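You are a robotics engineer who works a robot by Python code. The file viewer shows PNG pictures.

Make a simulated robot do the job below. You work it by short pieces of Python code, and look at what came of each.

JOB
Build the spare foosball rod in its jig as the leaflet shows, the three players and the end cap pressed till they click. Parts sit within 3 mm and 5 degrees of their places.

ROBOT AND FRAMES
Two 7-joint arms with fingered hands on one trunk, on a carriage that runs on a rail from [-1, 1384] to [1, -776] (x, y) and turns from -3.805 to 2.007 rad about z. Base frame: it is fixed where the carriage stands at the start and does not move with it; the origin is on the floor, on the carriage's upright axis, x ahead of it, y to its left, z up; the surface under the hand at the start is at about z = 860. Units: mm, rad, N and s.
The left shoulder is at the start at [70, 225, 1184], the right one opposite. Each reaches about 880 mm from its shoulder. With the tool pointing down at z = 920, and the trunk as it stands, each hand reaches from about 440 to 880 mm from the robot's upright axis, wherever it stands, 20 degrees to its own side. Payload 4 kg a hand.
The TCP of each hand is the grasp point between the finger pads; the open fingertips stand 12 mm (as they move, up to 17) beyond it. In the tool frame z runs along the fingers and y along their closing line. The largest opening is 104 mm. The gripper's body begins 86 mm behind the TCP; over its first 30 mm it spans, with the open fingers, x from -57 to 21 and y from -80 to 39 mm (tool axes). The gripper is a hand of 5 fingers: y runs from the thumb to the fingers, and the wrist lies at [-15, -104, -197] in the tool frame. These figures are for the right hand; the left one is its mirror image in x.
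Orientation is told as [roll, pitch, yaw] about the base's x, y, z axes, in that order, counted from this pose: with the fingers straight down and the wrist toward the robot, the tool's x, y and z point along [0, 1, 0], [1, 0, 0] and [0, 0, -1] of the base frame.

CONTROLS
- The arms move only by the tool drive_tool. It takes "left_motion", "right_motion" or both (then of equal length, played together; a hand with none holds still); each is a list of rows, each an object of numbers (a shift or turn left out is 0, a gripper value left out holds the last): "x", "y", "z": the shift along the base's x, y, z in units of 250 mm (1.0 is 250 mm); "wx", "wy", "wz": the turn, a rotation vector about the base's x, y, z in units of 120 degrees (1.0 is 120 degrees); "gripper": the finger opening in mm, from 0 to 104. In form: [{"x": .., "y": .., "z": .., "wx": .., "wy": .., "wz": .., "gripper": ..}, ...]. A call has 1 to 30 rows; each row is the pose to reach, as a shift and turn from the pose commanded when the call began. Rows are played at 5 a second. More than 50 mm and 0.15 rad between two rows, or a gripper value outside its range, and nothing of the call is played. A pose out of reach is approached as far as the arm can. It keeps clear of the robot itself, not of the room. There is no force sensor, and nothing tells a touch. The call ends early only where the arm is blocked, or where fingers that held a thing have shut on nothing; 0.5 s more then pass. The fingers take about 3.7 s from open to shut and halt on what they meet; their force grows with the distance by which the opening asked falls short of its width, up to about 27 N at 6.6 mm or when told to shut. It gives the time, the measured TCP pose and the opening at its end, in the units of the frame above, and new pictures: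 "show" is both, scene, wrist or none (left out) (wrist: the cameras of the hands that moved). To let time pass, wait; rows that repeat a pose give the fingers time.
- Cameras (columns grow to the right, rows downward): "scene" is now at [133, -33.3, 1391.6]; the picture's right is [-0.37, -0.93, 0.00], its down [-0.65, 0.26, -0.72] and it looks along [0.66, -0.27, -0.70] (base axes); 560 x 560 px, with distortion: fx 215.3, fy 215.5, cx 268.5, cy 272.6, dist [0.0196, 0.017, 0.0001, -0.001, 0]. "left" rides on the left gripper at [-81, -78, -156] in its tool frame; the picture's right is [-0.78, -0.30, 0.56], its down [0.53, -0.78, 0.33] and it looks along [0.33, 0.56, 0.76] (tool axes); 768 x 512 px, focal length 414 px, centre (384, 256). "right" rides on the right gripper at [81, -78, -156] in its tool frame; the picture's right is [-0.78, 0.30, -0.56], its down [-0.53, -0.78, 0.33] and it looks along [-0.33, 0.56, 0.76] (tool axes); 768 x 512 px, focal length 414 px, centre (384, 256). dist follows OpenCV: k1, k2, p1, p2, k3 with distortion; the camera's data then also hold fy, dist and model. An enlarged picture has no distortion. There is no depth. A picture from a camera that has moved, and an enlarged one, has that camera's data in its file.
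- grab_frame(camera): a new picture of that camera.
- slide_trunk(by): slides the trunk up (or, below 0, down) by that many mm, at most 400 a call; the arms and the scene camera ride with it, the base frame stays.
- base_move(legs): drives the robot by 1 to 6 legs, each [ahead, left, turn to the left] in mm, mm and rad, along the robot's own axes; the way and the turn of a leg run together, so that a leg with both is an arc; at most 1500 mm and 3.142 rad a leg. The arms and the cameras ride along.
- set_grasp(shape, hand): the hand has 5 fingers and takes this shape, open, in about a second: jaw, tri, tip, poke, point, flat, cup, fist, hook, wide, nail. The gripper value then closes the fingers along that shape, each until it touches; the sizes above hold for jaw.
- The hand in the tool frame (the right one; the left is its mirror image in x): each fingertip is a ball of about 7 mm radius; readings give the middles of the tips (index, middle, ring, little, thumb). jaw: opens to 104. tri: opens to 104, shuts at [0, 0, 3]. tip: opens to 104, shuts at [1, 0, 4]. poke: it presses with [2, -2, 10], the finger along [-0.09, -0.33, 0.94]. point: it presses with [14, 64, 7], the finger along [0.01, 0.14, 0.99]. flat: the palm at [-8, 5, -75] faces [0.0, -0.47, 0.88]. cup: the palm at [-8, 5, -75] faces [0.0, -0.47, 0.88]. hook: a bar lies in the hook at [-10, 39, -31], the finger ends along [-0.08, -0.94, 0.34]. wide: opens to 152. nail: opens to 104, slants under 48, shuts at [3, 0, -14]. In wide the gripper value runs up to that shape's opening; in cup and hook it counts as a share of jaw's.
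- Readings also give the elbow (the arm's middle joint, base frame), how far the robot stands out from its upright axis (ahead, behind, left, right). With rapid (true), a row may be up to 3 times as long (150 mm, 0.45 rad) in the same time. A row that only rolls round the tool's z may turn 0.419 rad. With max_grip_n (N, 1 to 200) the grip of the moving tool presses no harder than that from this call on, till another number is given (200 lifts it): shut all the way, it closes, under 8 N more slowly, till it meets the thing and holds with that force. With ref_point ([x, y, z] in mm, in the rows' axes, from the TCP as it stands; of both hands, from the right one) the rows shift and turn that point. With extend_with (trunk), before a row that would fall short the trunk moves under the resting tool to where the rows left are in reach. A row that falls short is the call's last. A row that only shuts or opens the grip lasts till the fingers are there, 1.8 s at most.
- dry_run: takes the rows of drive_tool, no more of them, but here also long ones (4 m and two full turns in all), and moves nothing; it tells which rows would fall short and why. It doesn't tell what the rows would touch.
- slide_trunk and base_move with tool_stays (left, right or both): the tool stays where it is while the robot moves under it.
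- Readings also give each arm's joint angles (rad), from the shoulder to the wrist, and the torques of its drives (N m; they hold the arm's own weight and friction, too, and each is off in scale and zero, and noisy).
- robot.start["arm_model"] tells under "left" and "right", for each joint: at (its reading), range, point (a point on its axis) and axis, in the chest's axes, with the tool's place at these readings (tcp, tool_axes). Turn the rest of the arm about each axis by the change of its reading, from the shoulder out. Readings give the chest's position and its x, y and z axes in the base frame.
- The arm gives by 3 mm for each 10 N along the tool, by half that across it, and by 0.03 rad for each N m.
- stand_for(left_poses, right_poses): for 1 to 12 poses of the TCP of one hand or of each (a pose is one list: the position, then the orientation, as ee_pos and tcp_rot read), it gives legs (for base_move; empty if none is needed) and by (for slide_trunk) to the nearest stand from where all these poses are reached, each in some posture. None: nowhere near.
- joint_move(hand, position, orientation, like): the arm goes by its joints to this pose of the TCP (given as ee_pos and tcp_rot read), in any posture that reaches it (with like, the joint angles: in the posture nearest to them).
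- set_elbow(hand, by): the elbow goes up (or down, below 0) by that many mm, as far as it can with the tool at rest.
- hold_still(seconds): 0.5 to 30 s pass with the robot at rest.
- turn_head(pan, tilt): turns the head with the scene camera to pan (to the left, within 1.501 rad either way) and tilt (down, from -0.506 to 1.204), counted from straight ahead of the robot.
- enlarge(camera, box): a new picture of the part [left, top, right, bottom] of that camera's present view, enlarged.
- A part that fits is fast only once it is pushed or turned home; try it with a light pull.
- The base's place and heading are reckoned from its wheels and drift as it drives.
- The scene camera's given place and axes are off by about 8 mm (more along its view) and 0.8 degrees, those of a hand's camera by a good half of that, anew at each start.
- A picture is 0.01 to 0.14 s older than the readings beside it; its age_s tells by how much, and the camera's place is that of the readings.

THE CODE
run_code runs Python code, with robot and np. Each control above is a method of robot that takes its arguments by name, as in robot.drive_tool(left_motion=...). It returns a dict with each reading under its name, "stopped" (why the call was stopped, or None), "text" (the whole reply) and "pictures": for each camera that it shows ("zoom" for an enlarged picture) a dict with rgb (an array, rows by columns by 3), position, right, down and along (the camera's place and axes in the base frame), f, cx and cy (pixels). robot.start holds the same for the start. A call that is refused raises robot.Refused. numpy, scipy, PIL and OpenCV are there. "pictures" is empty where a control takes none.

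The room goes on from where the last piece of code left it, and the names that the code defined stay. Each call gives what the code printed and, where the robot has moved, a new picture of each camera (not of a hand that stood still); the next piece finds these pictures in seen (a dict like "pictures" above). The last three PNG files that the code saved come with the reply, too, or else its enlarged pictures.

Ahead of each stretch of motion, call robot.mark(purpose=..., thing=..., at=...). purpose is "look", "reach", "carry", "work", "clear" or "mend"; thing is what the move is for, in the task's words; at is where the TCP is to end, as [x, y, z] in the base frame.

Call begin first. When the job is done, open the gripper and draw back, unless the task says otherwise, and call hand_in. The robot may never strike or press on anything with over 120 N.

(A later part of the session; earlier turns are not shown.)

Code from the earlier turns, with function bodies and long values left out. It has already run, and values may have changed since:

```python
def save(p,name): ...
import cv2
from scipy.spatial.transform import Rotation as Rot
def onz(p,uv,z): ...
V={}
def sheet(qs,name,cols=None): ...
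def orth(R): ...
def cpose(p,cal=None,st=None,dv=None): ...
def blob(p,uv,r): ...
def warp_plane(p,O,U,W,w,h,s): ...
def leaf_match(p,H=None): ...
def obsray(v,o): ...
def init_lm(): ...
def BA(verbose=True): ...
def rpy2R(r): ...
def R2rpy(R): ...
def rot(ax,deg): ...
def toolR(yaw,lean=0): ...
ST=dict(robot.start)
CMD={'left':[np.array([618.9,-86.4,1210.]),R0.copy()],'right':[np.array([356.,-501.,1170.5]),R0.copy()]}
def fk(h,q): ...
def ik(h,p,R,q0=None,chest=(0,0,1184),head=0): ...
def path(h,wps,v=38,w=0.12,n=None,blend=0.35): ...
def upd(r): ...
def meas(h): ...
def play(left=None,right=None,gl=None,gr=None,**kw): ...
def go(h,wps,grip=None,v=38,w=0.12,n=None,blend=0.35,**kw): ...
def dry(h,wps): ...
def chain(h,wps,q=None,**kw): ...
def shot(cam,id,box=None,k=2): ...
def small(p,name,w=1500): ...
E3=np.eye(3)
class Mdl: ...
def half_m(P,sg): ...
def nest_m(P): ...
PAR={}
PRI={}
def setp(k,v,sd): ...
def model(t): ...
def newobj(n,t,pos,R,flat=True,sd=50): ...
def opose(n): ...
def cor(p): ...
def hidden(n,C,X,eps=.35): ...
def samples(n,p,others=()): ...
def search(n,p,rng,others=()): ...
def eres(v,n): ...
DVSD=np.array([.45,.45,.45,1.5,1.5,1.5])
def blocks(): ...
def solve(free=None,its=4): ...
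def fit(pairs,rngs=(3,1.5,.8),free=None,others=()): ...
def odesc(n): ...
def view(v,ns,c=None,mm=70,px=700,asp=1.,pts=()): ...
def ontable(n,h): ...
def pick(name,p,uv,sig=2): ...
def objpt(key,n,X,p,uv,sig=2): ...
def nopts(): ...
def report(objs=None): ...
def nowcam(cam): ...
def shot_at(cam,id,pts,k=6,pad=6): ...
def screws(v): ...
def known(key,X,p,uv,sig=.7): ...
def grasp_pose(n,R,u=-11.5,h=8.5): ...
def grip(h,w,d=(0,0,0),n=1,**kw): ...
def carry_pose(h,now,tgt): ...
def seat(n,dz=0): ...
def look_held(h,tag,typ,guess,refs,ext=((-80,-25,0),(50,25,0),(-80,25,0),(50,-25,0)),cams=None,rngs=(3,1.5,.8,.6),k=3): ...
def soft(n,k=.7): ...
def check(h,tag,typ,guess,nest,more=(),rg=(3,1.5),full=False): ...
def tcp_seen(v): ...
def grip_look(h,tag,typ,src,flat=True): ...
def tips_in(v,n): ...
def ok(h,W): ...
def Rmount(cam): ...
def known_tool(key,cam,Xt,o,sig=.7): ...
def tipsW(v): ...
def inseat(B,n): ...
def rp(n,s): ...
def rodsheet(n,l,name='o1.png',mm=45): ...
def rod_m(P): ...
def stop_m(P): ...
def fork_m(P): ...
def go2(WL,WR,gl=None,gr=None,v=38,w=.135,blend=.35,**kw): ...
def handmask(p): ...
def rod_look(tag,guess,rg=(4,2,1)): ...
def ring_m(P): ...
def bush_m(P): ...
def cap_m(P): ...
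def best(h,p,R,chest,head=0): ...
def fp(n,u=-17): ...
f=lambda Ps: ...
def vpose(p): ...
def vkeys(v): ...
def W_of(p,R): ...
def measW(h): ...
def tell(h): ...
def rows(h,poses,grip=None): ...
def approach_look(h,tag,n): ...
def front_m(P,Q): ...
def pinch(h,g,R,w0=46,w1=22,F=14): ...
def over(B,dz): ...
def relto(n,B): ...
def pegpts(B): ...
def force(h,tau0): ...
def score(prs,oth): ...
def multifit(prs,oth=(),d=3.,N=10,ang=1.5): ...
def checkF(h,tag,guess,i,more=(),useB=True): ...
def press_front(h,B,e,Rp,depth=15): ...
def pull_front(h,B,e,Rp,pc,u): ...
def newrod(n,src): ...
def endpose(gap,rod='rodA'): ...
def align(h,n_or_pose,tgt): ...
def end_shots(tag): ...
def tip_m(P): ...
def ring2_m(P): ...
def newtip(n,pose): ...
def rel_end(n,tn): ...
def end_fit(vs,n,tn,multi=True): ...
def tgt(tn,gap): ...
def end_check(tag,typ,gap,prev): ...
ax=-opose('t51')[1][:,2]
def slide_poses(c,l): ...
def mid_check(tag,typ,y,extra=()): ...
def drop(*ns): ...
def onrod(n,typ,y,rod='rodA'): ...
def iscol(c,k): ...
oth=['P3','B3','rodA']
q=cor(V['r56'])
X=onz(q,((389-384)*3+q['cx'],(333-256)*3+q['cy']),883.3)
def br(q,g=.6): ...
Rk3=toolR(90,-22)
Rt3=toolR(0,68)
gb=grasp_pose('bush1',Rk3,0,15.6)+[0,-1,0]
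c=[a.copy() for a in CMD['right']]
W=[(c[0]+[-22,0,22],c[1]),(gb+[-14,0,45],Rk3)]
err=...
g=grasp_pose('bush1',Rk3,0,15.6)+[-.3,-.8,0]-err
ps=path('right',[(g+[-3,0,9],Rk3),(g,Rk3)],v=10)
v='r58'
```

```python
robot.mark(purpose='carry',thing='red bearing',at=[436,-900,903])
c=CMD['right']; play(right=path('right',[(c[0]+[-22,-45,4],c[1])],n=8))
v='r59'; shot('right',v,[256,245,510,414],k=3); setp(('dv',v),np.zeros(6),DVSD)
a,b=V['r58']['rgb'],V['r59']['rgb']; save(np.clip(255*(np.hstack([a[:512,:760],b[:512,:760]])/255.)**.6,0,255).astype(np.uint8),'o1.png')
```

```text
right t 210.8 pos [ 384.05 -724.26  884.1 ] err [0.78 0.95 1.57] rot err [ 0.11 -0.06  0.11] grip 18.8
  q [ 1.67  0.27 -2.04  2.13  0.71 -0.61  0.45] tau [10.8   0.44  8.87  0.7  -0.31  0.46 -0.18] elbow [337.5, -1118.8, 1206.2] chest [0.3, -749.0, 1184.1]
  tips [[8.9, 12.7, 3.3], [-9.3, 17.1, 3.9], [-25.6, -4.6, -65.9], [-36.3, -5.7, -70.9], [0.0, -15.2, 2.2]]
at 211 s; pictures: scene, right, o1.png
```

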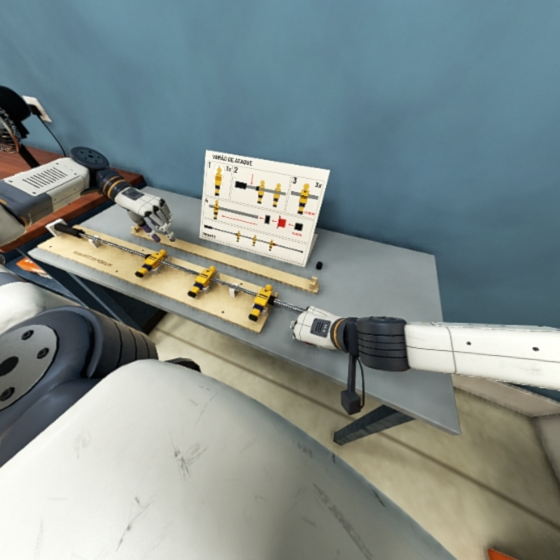

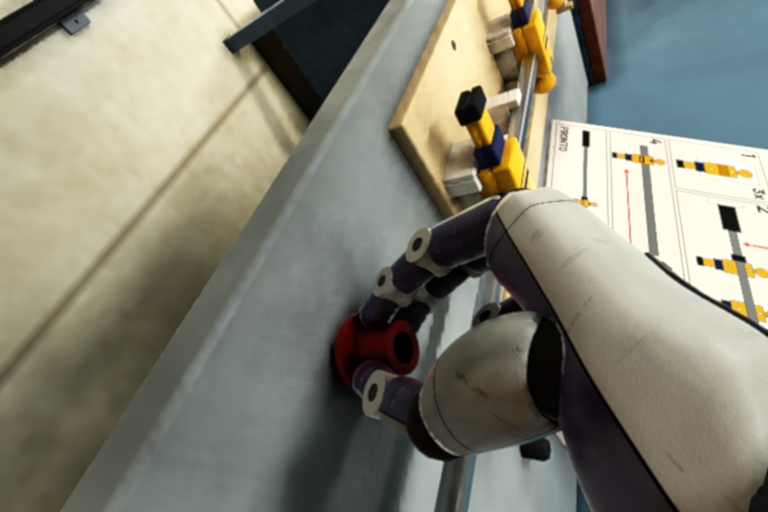

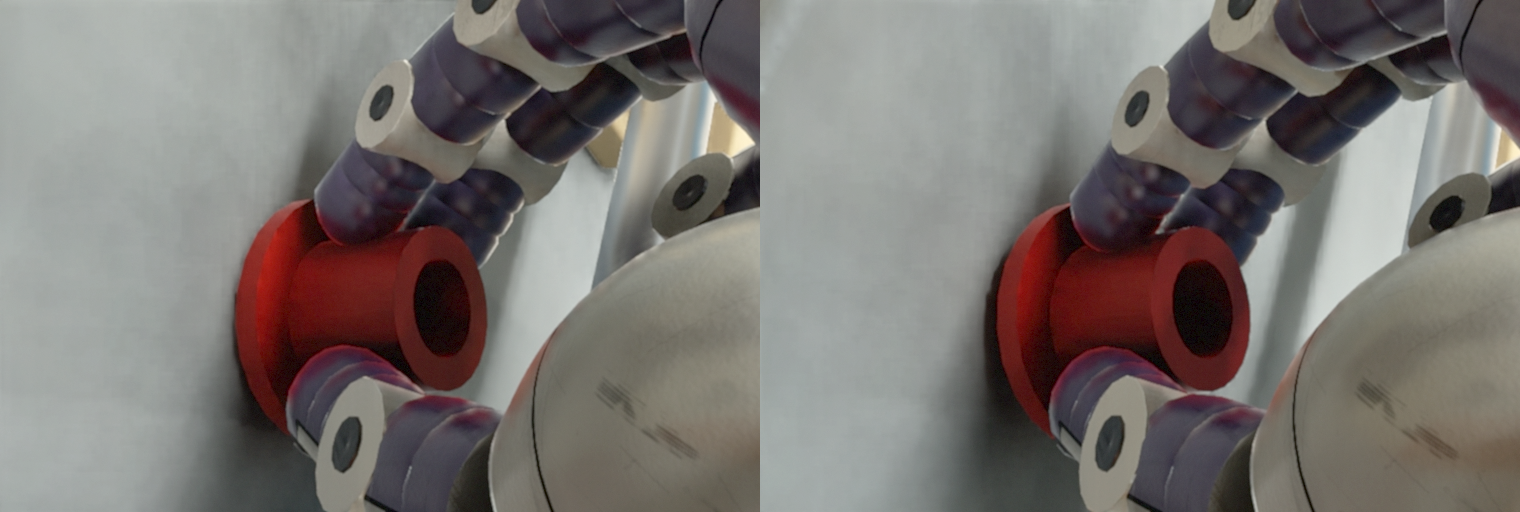

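```python
HP=np.array([[8,17,4,8],[-9,17,4,8],[0,-16,2,9],[8,38,-35,10],[-9,38,-35,10],[-26,25,-42,10],[-42,15,-52,10],[-46,20,-85,14],[-44,-20,-110,16],[8,25,-80,16],[0,-45,-65,26],[0,-60,-120,30],[-15,-104,-197,55],[-15,-75,-160,42],[81,-78,-156,26]],float)
def clearance(ps,extra=()):
    H=np.vstack([HP]+[np.array(e,float) for e in extra]); a=[];b=[]
    for p,R in ps:
        X=p+H[:,:3]@R.T; over_=(X[:,0]>315-H[:,3])&(X[:,1]>-1036-H[:,3]); a.append((X[:,2]-H[:,3]-860)[over_].min())
        N=np.c_[0*X[:,0]+436.3,np.maximum(X[:,1],-896),0*X[:,0]+902]; b.append((np.linalg.norm(X-N,axis=1)-H[:,3]-7).min())
    print('table',np.round(a),'\nrod',np.round(b)); return min(a),min(b)
c=[a.copy() for a in CMD['right']]; inh=(opose('g58')[0]-V['r58']['cmd'][0])@V['r58']['cmd'][1]; print(inh)
Rt3=toolR(0,68); pt=tgt('t51',13)[0]-Rt3@inh
W=[((378,-850,915),toolR(55,5)),((392,-945,922),toolR(15,50)),(pt+[0,-14,1],Rt3),(pt,Rt3)]
ps=path('right',W,v=28,w=.12); ca,cb=clearance(ps,[np.r_[inh,19]]); print(len(ps))
if ok('right',W) and ca>-20:
    ca,cb=clearance(ps)
    if ca>4 and cb>5:
        play(right=ps); _=end_check('60','bush',13,'51'); print(tips_in('r60','h60'))
```

```text
[ 0.95  1.13 16.86]
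table [-11.  -8.  -3.   2.   7.  12.  16.  19.  21.  22.  24.  26.  27.  29.  31.  31.  30.  28.  24.  18.  18.] 
rod [32. 30. 28. 27. 26. 26. 26. 25. 24. 23. 21. 20. 20. 24. 29. 29. 24. 15.  9.  3. -6.]
21
every row is in reach
table [10. 14. 20. 25. 31. 36. 39. 41. 43. 43. 44. 44. 44. 44. 44. 43. 41. 34. 24. 18. 18.] 
rod [32. 30. 28. 27. 26. 26. 26. 25. 24. 23. 21. 20. 20. 24. 31. 33. 32. 29. 30. 28. 20.]
right t 215.5 pos [ 433.78 -930.63  907.3 ] err [-0.99  1.34  0.09] rot err [0.07 0.   0.09] grip 17.7
  q [ 0.8   1.12 -1.35  1.97  2.59 -0.18 -0.24] tau [ 8.55  6.84  8.56  5.24 -0.07 -0.09 -0.19] elbow [85.5, -1299.1, 1072.2] chest [0.4, -749.1, 1183.8]
  tips [[8.9, 12.7, 3.3], [-9.3, 17.1, 3.9], [-25.6, -4.6, -65.9], [-36.3, -5.7, -70.9], [0.2, -15.1, 3.6]]
l60/P3:119,0.27 l60/n3:20,0.38 s60/P3:112,0.27 s60/n3:21,0.77
r60/h60:36,0.77 r60/t60:35,0.42 s60/h60:41,1.06 s60/t60:74,0.12 l60/h60:59,0.61 l60/t60:70,0.57
r60/t60:34,0.41 s60/t60:74,0.12 l60/t60:70,0.55
scores [ 91.  92.  92. 161.  92.  92.  72.]
r60/h60:54,0.22 r60/t60:31,0.22 s60/h60:78,0.12 s60/t60:74,0.13 l60/h60:59,0.41 l60/t60:68,0.54
h60 gap 10.01  off x -1.85 z -1.90  tail tilt x 2.3 z 7.5 deg tip [ 436.07 -902.97  901.59] sd [0.19 0.23 0.21 0.17 0.01 0.17]
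[[ 12.07  13.3   13.38]
 [-15.8    4.86  14.17]]
at 216 s; pictures: scene, right, o1.png
```

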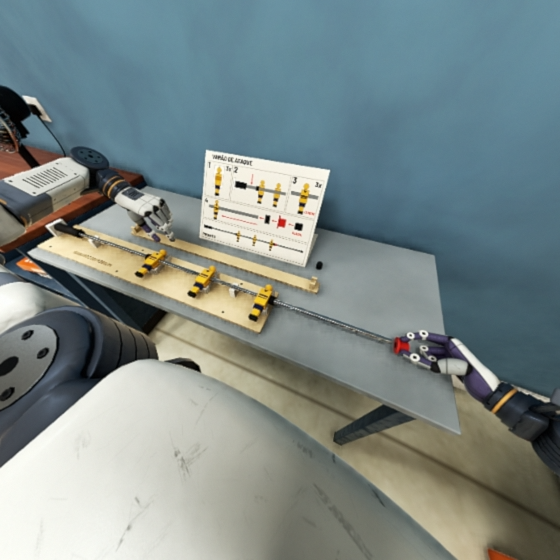

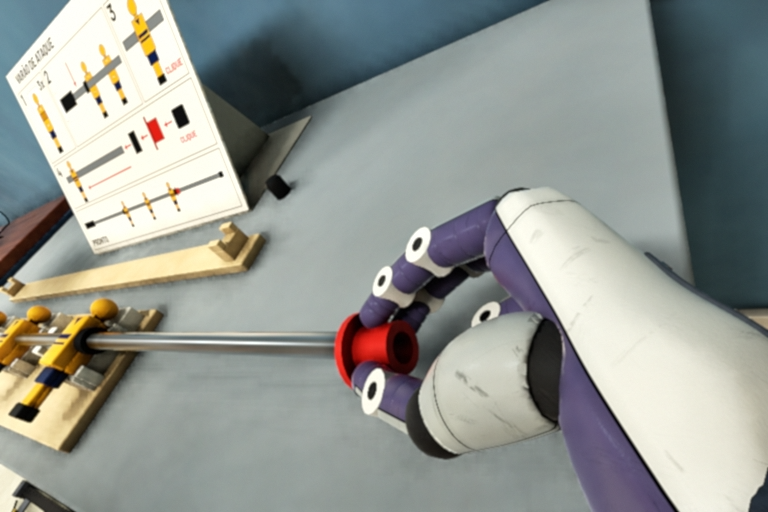

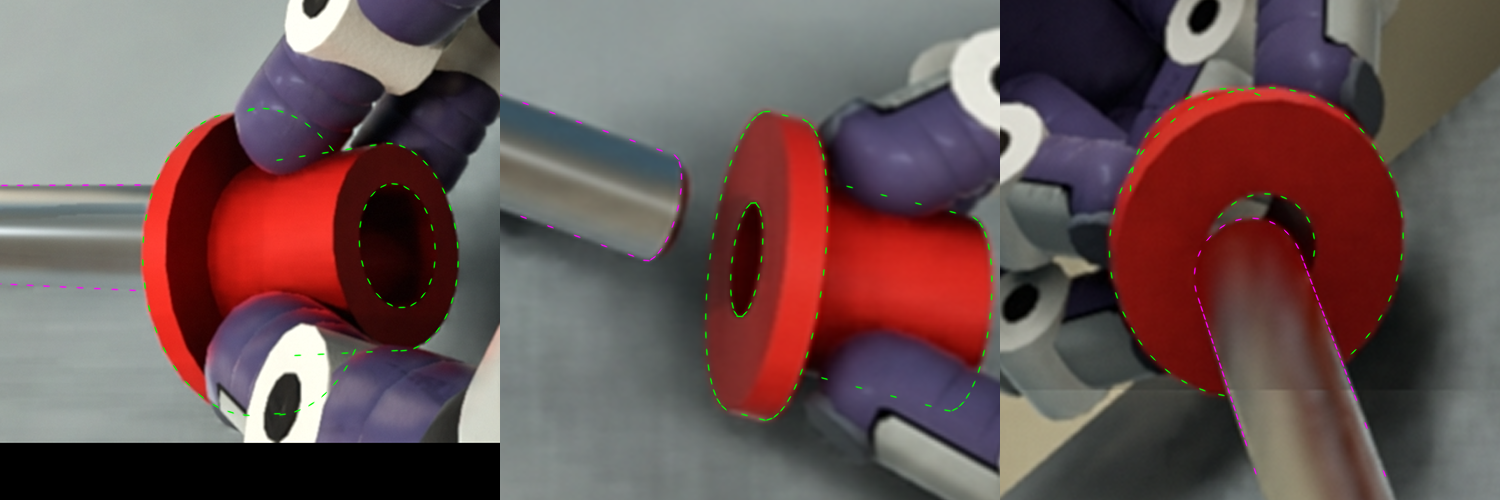

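```python
import inspect
print(np.round(HP,1))
T0=tgt('t60',3.0)
c=align('right','h60',T0); print(c)
for roll in (0,-8,8,-15,15):
    D=Rot.from_rotvec(np.radians(roll)*np.array([0,1,0.])).as_matrix()
    cc=(T0[0]+D@(c[0]-T0[0]),D@c[1])
    ps=[cc]+slide_poses(cc,[(10,0),(20,0),(30,0),(36,0)])
    print('roll',roll); clearance(ps); ok('right',ps)
print(ST['right_fingertips'],ST['right_grip_width'])
sheet([view(v,['h60','t60'],(opose('t60')[0]+opose('h60')[0])/2+[0,-5,0],60,500) for v in ('r60','s60','l60')],'o1.png',3)
```

```text
[[   8.   17.    4.    8.]
 [  -9.   17.    4.    8.]
 [   0.  -16.    2.    9.]
 [   8.   38.  -35.   10.]
 [  -9.   38.  -35.   10.]
 [ -26.   25.  -42.   10.]
 [ -42.   15.  -52.   10.]
 [ -46.   20.  -85.   14.]
 [ -44.  -20. -110.   16.]
 [   8.   25.  -80.   16.]
 [   0.  -45.  -65.   26.]
 [   0.  -60. -120.   30.]
 [ -15. -104. -197.   55.]
 [ -15.  -75. -160.   42.]
 [  81.  -78. -156.   26.]]
(array([ 435.84, -925.79,  906.57]), array([[ 0.01,  1.  ,  0.04],
       [ 0.25, -0.04,  0.97],
       [ 0.97, -0.  , -0.25]]))
roll 0
table [9. 9. 9. 9. 9.] 
rod [16.  8.  2.  1.  1.]
every row is in reach
roll -8
table [11. 11. 11. 11. 11.] 
rod [16.  8.  2.  1.  1.]
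every row is in reach
roll 8
table [7. 7. 7. 7. 7.] 
rod [16.  8.  2.  1.  1.]
every row is in reach
roll -15
table [ 9.  8.  8. -4. -4.] 
rod [16.  8.  2.  1.  1.]
every row is in reach
roll 15
table [6. 6. 6. 6. 6.] 
rod [16.  8.  2.  1.  1.]
every row is in reach
[[8.9, 12.7, 3.3], [-9.3, 17.1, 3.9], [-25.6, -4.6, -65.9], [-36.3, -5.7, -70.9], [0.2, -15.1, 3.6]] 17.7
at 216 s; pictures: scene, o1.png
```

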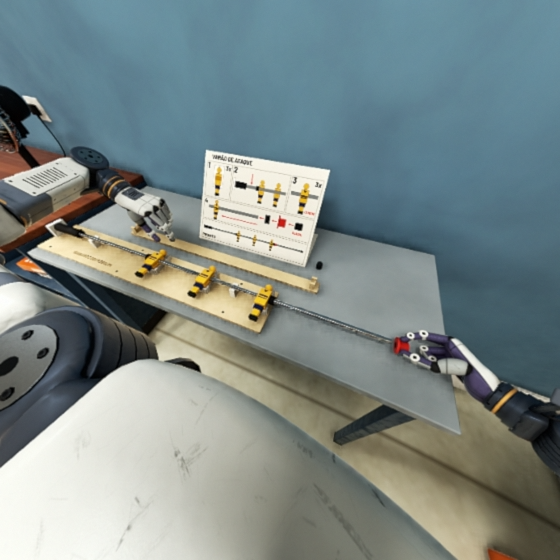

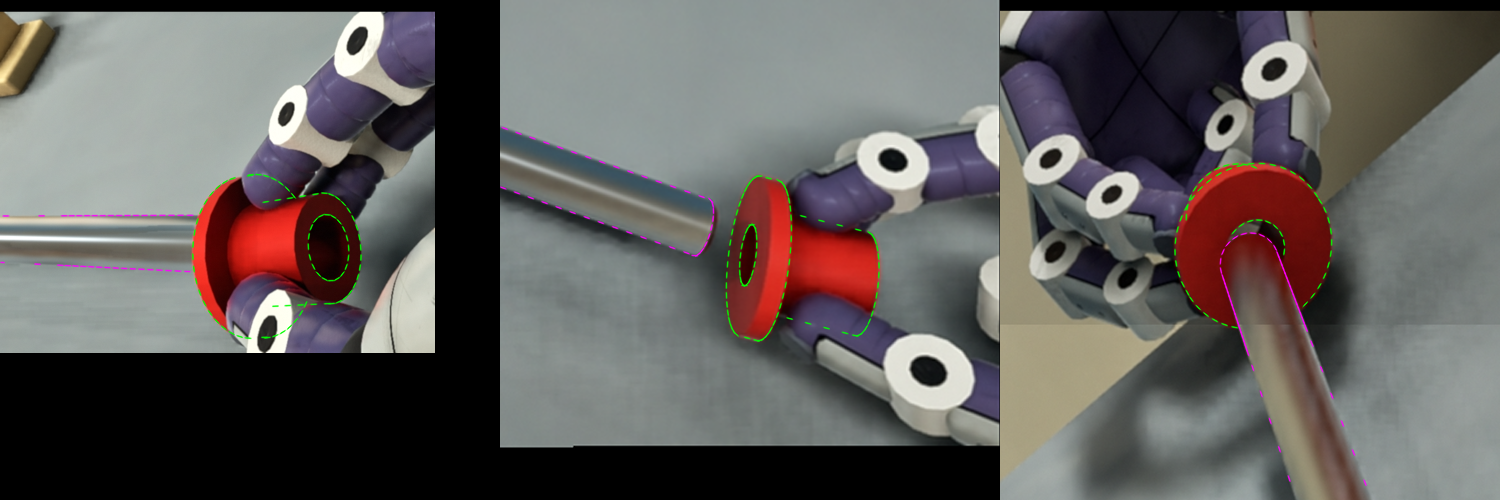

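```python
c=align('right','h60',tgt('t60',2.5))
robot.mark(purpose='carry',thing='red bearing',at=list(map(float,c[0])))
go('right',[c],v=10,w=0.06)
end_check('61','bush',2.5,'60')
```

```text
right t 217.0 pos [ 436.28 -925.33  907.5 ] err [ 0.44 -0.04  0.93] rot err [ 0.04  0.02 -0.18] grip 17.7
  q [ 0.47  1.04 -1.    1.94  2.55 -0.25 -0.24] tau [ 7.95  7.98  8.57  5.76  0.06 -0.36 -0.2 ] elbow [60.4, -1281.0, 1023.5] chest [0.3, -749.1, 1184.4]
  tips [[8.9, 12.7, 3.3], [-9.3, 17.1, 3.9], [-25.6, -4.6, -65.9], [-36.3, -5.7, -70.9], [0.2, -15.1, 3.6]]
l61/P3:119,0.29 l61/n3:21,0.29 s61/P3:113,0.32 s61/n3:21,0.80
r61/h61:59,0.26 r61/t61:38,0.49 s61/h61:70,0.13 s61/t61:74,0.13 l61/h61:48,0.49 l61/t61:73,0.47
r61/t61:38,0.50 s61/t61:74,0.13 l61/t61:73,0.47
scores [159. 159. 159. 159. 159. 159. 159.]
r61/h61:56,0.21 r61/t61:38,0.50 s61/h61:70,0.13 s61/t61:74,0.14 l61/h61:48,0.49 l61/t61:71,0.42
h61 gap 3.39  off x 0.24 z 0.25  tail tilt x 0.2 z -0.1 deg tip [ 436.01 -902.74  901.5 ] sd [0.19 0.23 0.21 0.21 0.01 0.19]
at 217 s; pictures: scene, right, o1.png
```

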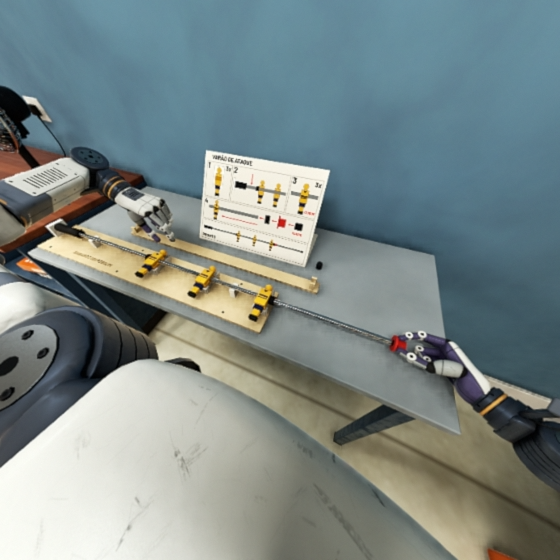

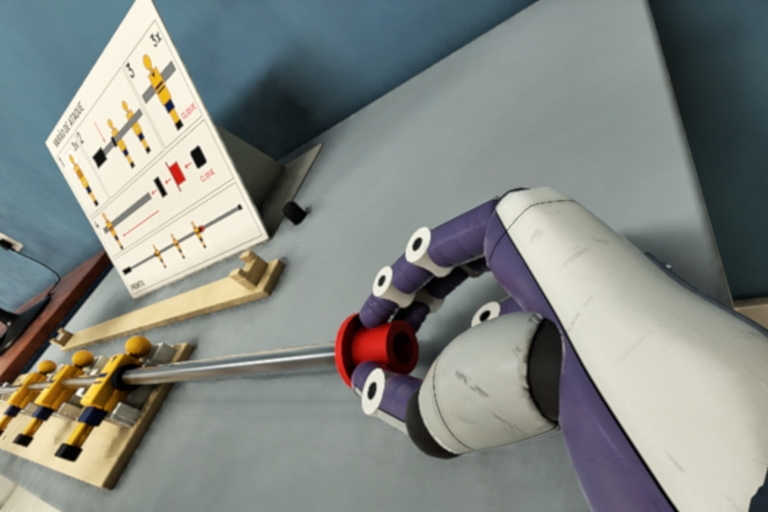

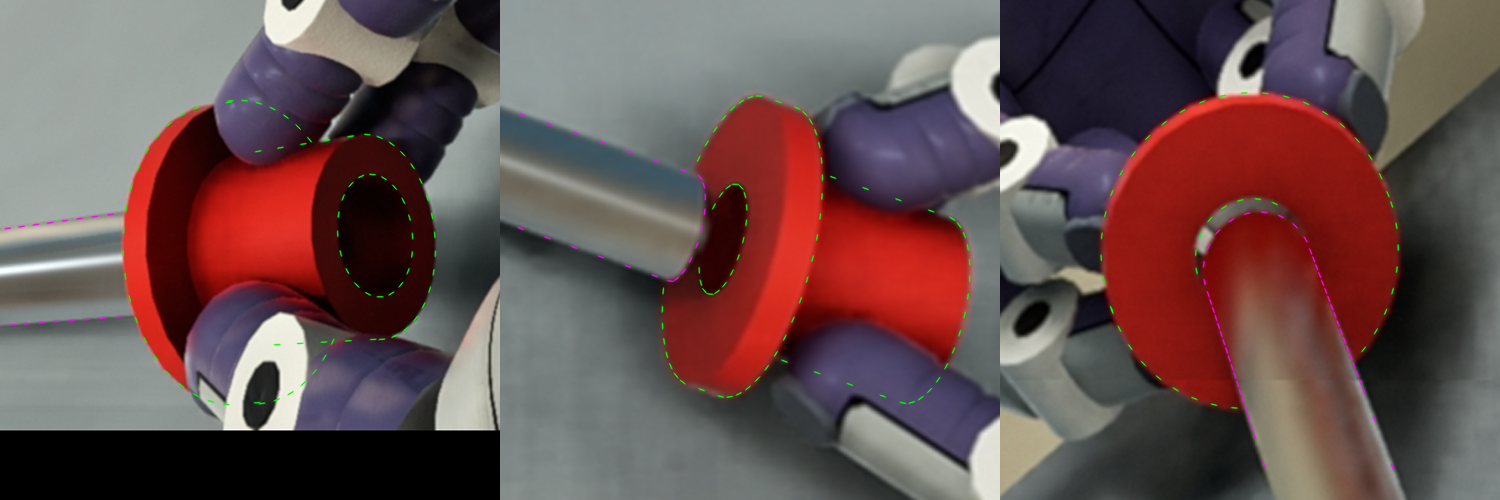

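```python
tau0=np.array(ST['right_joint torques'])
c0=(CMD['right'][0]+np.array([-0.2,0,-0.2]),CMD['right'][1].copy())
W=slide_poses(c0,[(3,0),(15.5,0)])
robot.mark(purpose='work',thing='red bearing',at=list(map(float,W[-1][0])))
go('right',W,v=3.5)
print(force('right',tau0))
end_check('62','bush',-12,'61')
```

```text
right t 218.7 pos [ 435.17 -909.53  905.6 ] err [-0.47  0.26 -0.76] rot err [ 0.04  0.02 -0.18] grip 18.7
  q [ 0.47  1.01 -1.02  1.95  2.45 -0.21 -0.15] tau [ 7.61  7.47  7.39  6.18 -0.05 -0.07 -0.27] elbow [66.2, -1273.9, 1016.0] chest [0.3, -749.1, 1184.5]
  tips [[8.0, 13.4, 3.0], [-9.5, 15.7, 3.2], [-25.6, -4.6, -65.9], [-36.3, -5.7, -70.9], [1.9, -15.8, 2.1]]
[ 0.16  1.99 -1.36]
l62/P3:119,0.30 l62/n3:21,0.31 s62/P3:113,0.31 s62/n3:21,0.81
r62/h62:59,0.16 r62/t62:30,0.45 s62/h62:52,0.14 s62/t62:58,0.18 l62/h62:40,0.52 l62/t62:57,0.41
r62/t62:30,0.44 s62/t62:58,0.19 l62/t62:57,0.42
scores [137. 137. 137. 137. 137. 137. 137.]
r62/h62:56,0.18 r62/t62:30,0.50 s62/h62:52,0.16 s62/t62:58,0.19 l62/h62:40,0.52 l62/t62:56,0.41
h62 gap -10.96  off x 0.15 z 0.25  tail tilt x -0.6 z -0.7 deg tip [ 436.12 -902.74  901.28] sd [0.19 0.23 0.22 0.21 0.01 0.2 ]
at 219 s; pictures: scene, right, o1.png
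```

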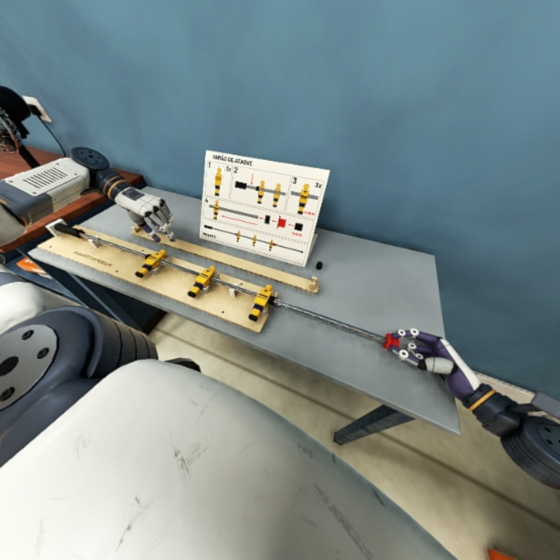

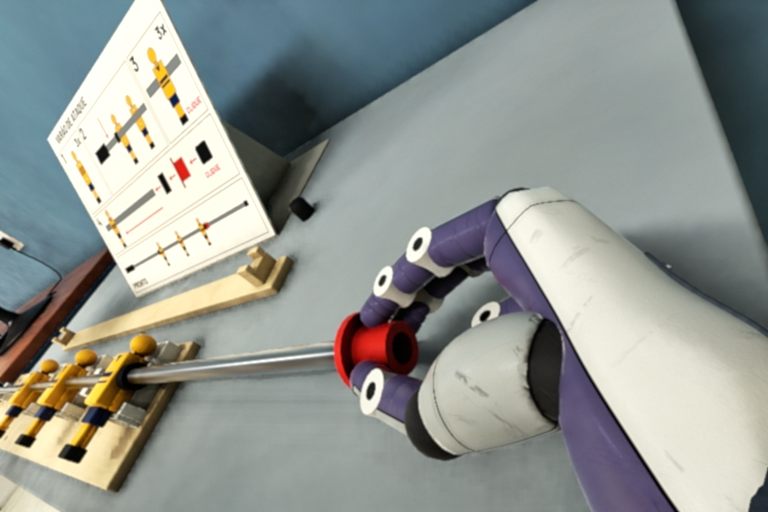

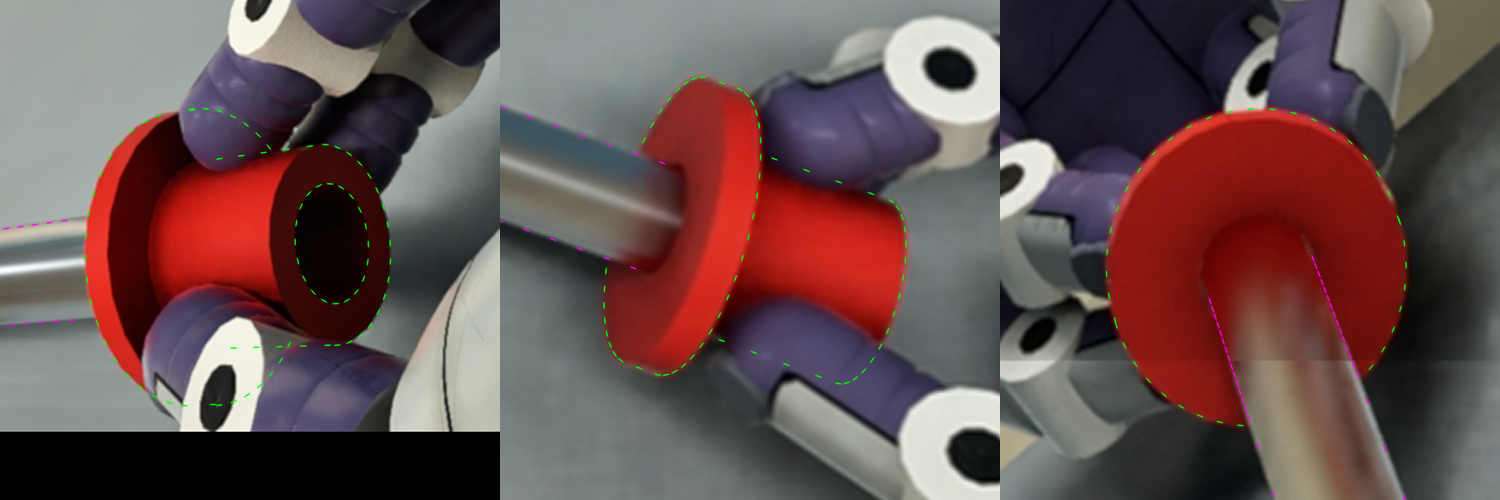

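```python
print(tipsW('r62'), opose('h62')[0], tcp_seen('r62')[0], CMD['right'][0], ST['right_ee_pos'])
print(tipsW('r61'), opose('h61')[0], tcp_seen('r61')[0])
print(rp('rodA',opose('rodA')[0][1]+620), ax.tolist()); odesc('R54')
c1=(CMD['right'][0].copy(),CMD['right'][1].copy())
W=slide_poses(c1,[(12,0),(24,0),(25,15),(26,30),(28,45),(45,55),(150,55),(275,55)])
clearance(W,extra=[(-26,5,-48,8),(-38,0,-58,8)]); ok('right',W)
print(W[-1])
```

```text
[array([ 449.41, -905.44,  913.22,    6.7 ]), array([ 420.12, -906.65,  907.6 ,    8.5 ])] [ 436.28 -891.78  901.52] [ 435.81 -909.79  906.24] [ 435.63 -909.79  906.36] [435.4, -909.6, 905.6]
[array([ 448.53, -919.43,  914.91,    6.7 ]), array([ 420.65, -920.15,  906.49,    8.5 ])] [ 436.25 -906.13  901.76] [ 435.59 -924.31  907.15]
[ 435.25 -620.    902.3 ] [-0.0002841286813486511, 0.9999998047851121, -0.0005565075296257638]
R54 [ 436.04 -591.46  902.51] rpy [89.79  0.    0.32] +- [0.14 0.28 0.14 0.29 0.01 0.28]
table [ 9.  9. 26. 31. 33. 35. 35. 34.] 
rod [1. 1. 1. 1. 1. 1. 1. 1.]
every row is in reach
(array([ 435.55, -632.83,  908.79]), array([[ 0.01,  1.  ,  0.04],
       [ 0.94, -0.03,  0.35],
       [ 0.35,  0.03, -0.94]]))
at 219 s; pictures: scene
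```

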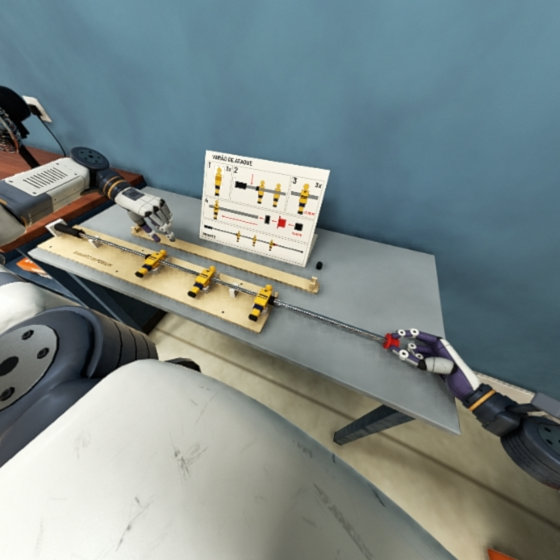

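```python
W1=slide_poses(c1,[(24,0)])
W2=slide_poses(c1,[(25,15,0,0,-1),(26,30,0,0,-2.5),(28,45,0,0,-3.3),(50,55,0,0,-3.3)])
robot.mark(purpose='work',thing='red bearing',at=list(map(float,W2[-1][0])))
ps=path('right',W1,v=7); n=len(ps)
play(right=ps+[ps[-1]],gr=[14]*n+[28]); print(force('right',tau0))
go('right',W2,grip=28,v=10,w=0.11)
print(force('right',tau0))
vs=end_shots('63'); 
sheet([view(v,['t62'],np.array([436,-860,902.]),70,500) for v in vs],'o1.png',3)
```

```text
right t 221.1 pos [ 435.45 -884.13  906.5 ] err [-0.18  1.66  0.15] rot err [ 0.04  0.02 -0.18] grip 29.4
  q [ 0.55  0.98 -1.12  1.98  2.4  -0.13 -0.1 ] tau [ 7.92  6.8   8.18  6.55 -0.08 -0.09 -0.26] elbow [84.1, -1271.0, 1016.3] chest [0.4, -749.1, 1184.5]
  tips [[7.4, 21.8, 4.0], [-8.1, 21.1, 3.7], [-25.7, -6.8, -58.4], [-36.7, -9.0, -63.9], [-0.9, -21.4, 1.9]]
[ 0.95  2.89 -0.29]
right t 224.6 pos [ 435.53 -857.43  906.3 ] err [-0.09  0.4   0.68] rot err [ 0.12 -0.15  0.11] grip 29.5
  q [ 0.77  0.66 -1.08  2.26  0.53 -1.33  1.28] tau [ 9.26  2.48  7.19  5.42 -0.48  0.58 -0.25] elbow [184.4, -1212.3, 986.9] chest [0.4, -749.0, 1184.1]
  tips [[7.4, 21.8, 4.0], [-8.1, 21.1, 3.7], [-25.0, -7.2, -54.4], [-35.3, -8.1, -61.6], [-0.9, -21.4, 1.9]]
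[ 9.23 12.58 -4.11]
at 225 s; pictures: scene, right, o1.png
```

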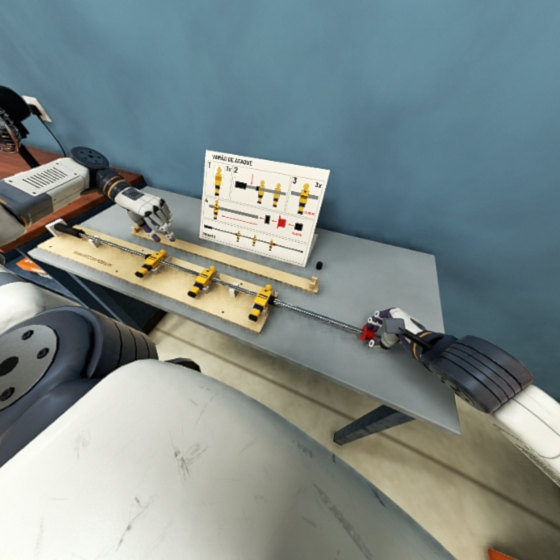

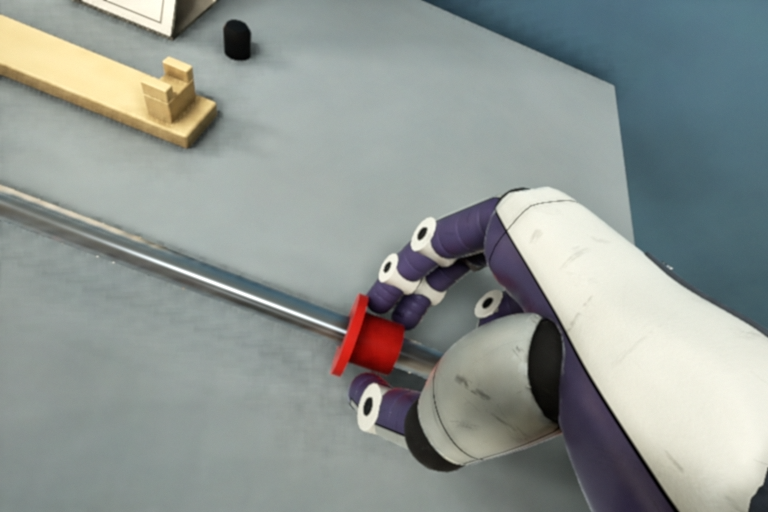

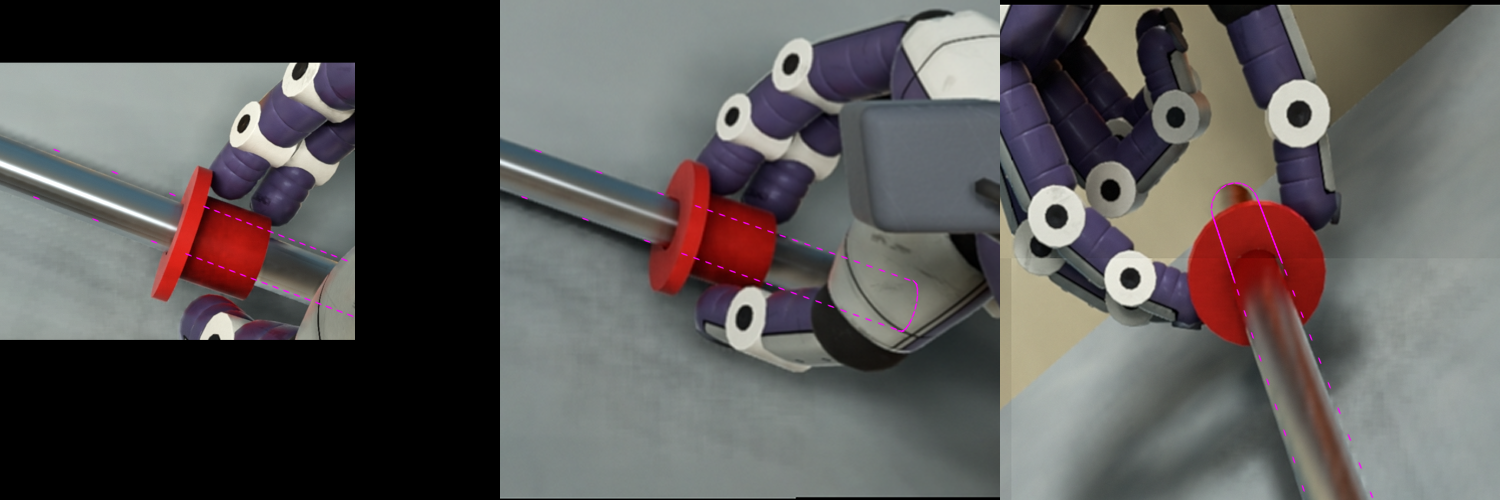

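```python
c2=(CMD['right'][0].copy(),CMD['right'][1].copy())
W=slide_poses(c2,[(224,0,0,0,0.3)])
robot.mark(purpose='work',thing='red bearing',at=list(map(float,W[-1][0])))
go('right',W,grip=25,v=16)
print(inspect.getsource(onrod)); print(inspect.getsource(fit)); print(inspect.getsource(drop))
mid_check('64','bush',-615,extra=('R54',))
```

```text
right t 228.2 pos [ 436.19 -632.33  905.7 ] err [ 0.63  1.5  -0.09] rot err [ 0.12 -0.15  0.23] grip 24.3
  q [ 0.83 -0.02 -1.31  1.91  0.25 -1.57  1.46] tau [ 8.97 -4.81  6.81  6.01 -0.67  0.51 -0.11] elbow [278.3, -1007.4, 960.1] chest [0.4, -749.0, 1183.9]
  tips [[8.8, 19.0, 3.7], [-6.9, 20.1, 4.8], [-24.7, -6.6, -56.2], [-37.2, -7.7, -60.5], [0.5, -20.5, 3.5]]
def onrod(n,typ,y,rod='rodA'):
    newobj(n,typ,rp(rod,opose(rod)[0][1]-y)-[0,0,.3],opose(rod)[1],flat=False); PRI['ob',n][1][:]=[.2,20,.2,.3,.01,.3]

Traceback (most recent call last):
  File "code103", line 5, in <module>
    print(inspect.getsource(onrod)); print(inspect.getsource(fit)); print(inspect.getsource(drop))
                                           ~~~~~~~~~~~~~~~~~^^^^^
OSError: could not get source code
at 228 s; pictures: scene, right
```

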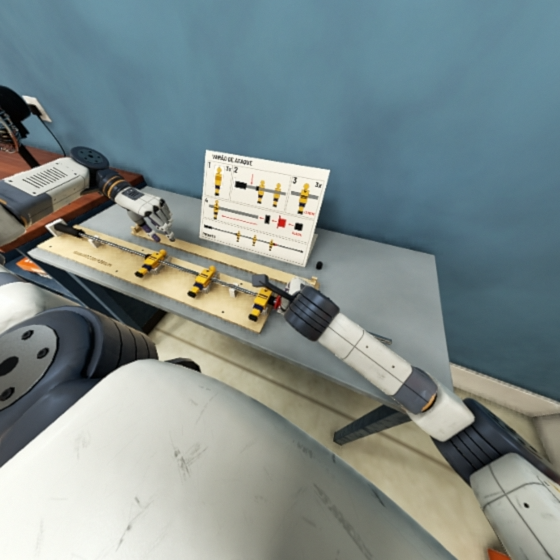

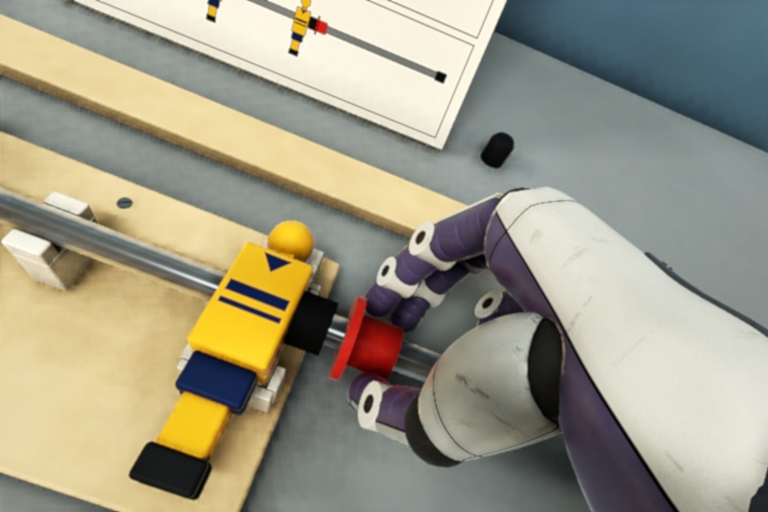

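```python
def ring_check(tag,y):
    v='r'+tag; n='h'+tag; rn='R'+tag
    handmask(shot('right',v,[100,200,484,456],k=2)); V[v]['mask']=cv2.erode(V[v]['mask'],np.ones((150,150),np.uint8)); setp(('dv',v),np.zeros(6),DVSD)
    onrod(n,'bush',y); onrod(rn,'ring2',-591.4); oth=['P3','B3','rodA',n,rn]
    fit([(v,'P3'),(v,'n3')],(3,1.5,.8),[('dv',v)],others=oth)
    fit([(v,n),(v,rn)],(3,2,1.2,.7),[('ob',n),('ob',rn)],others=oth)
    odesc(n); odesc(rn); print(PAR['dv',v], 'ring end',opose(rn)[0][1]-16.3)
    return view(v,[n,rn,'P3'],opose(n)[0],40,800,asp=.7)
a=ring_check('64',-614)
shot('right','r64c',[440,100,560,200],k=6); setp(('dv','r64c'),PAR['dv','r64'].copy(),DVSD)
z=robot.enlarge(camera='right',box=[270,0,460,110])['pictures']['zoom']['rgb']
from PIL import Image
Image.fromarray(z).save('o2.png')
sheet([a,view('r64c',['cap0'],mm=25,px=560)],'o1.png',2)
```

```text
r64/P3:98,0.61 r64/n3:21,0.79
r64/h64:43,1.14 r64/R64:27,0.06
h64 [ 435.19 -614.43  901.83] rpy [89.07  0.    0.03] +- [0.11 0.06 0.19 0.21 0.01 0.18]
R64 [ 435.14 -590.57  901.95] rpy [89.98  0.    0.09] +- [0.1  0.07 0.18 0.28 0.01 0.24]
[-0.08 -1.56 -0.72  1.67 -0.69 -0.  ] ring end -606.8668569948
at 228 s; pictures: o2.png, o1.png
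```

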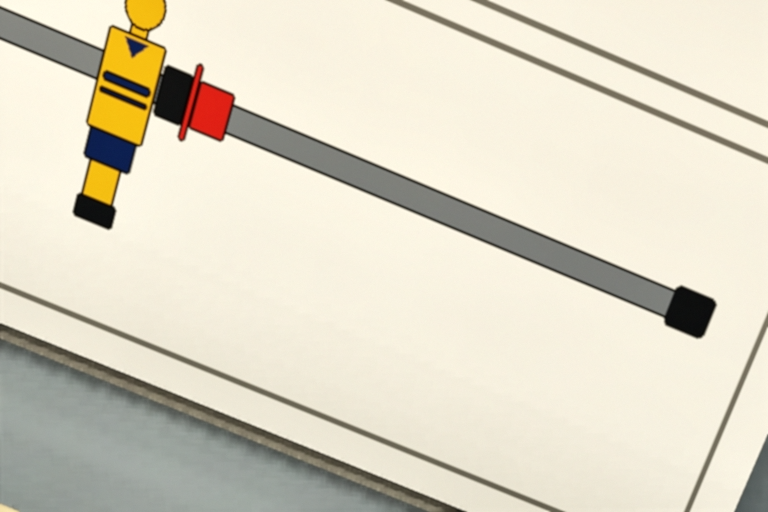

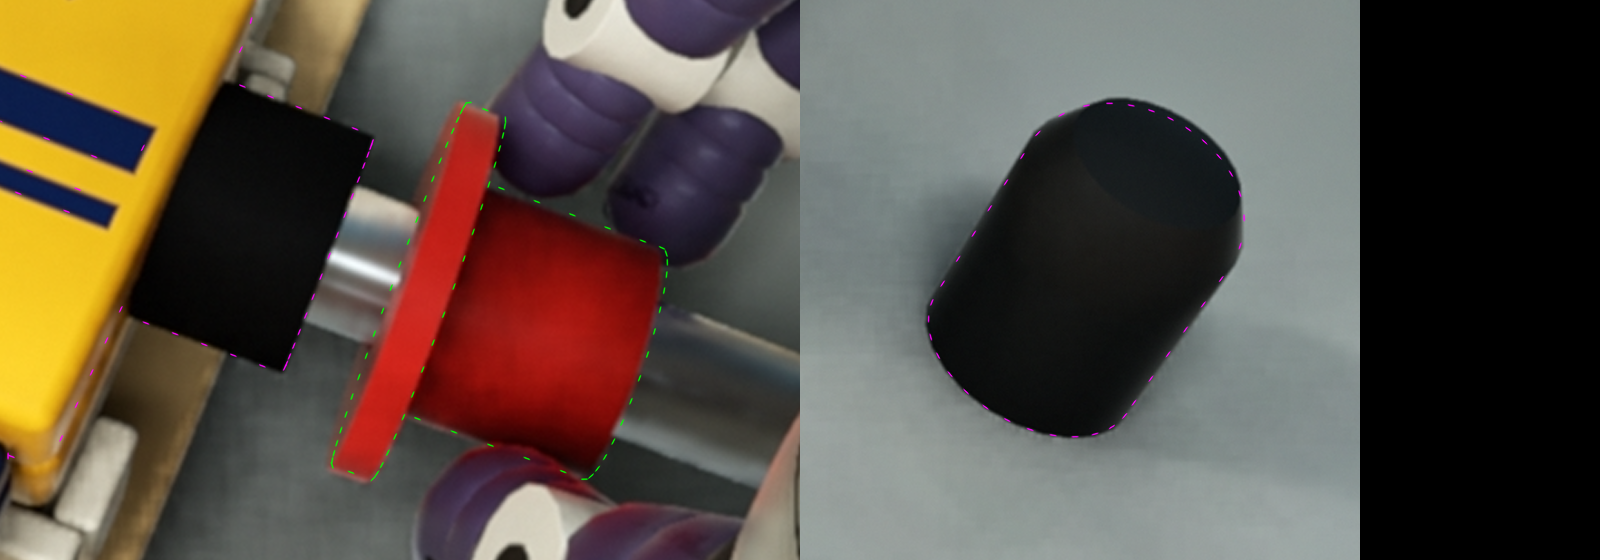

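```python
tau0=np.array(ST['right_joint torques'])
c3=(CMD['right'][0].copy(),CMD['right'][1].copy())
W=slide_poses(c3,[(9.3,0)])
robot.mark(purpose='work',thing='red bearing',at=list(map(float,W[-1][0])))
go('right',W,v=2.5); print(force('right',tau0))
a=ring_check('65',-607)
shot('left','l65',[345,55,480,225],k=6); setp(('dv','l65'),PAR['dv','l62'].copy(),DVSD)
sheet([a,view('l65',['P3','t62'],np.array([436,-620,902.]),60,560)],'o1.png',2)
```

```text
right t 229.9 pos [ 436.58 -624.43  905.9 ] err [1.03 0.1  0.11] rot err [ 0.12 -0.15  0.11] grip 24.2
  q [ 0.95 -0.02 -1.4   1.89  0.32 -1.55  1.59] tau [ 9.22 -4.64  8.01  6.32 -0.46  0.69 -0.21] elbow [304.9, -1010.0, 986.1] chest [0.5, -749.5, 1183.4]
  tips [[7.9, 20.2, 3.4], [-6.9, 20.1, 4.8], [-24.7, -6.6, -56.2], [-37.2, -7.7, -60.5], [0.5, -20.5, 3.5]]
[-0.2  -1.15  1.9 ]
r65/P3:93,0.53 r65/n3:24,0.66
r65/h65:38,1.08 r65/R65:15,0.12
h65 [ 435.04 -607.54  901.83] rpy [89.23  0.    0.69] +- [0.1  0.08 0.18 0.24 0.01 0.2 ]
R65 [ 435.07 -590.5   901.93] rpy [89.99  0.    0.02] +- [0.1  0.12 0.18 0.29 0.01 0.28]
[-0.08 -0.58  0.07  0.5  -1.59  0.01] ring end -606.8041108465142
at 230 s; pictures: scene, right, o1.png
```

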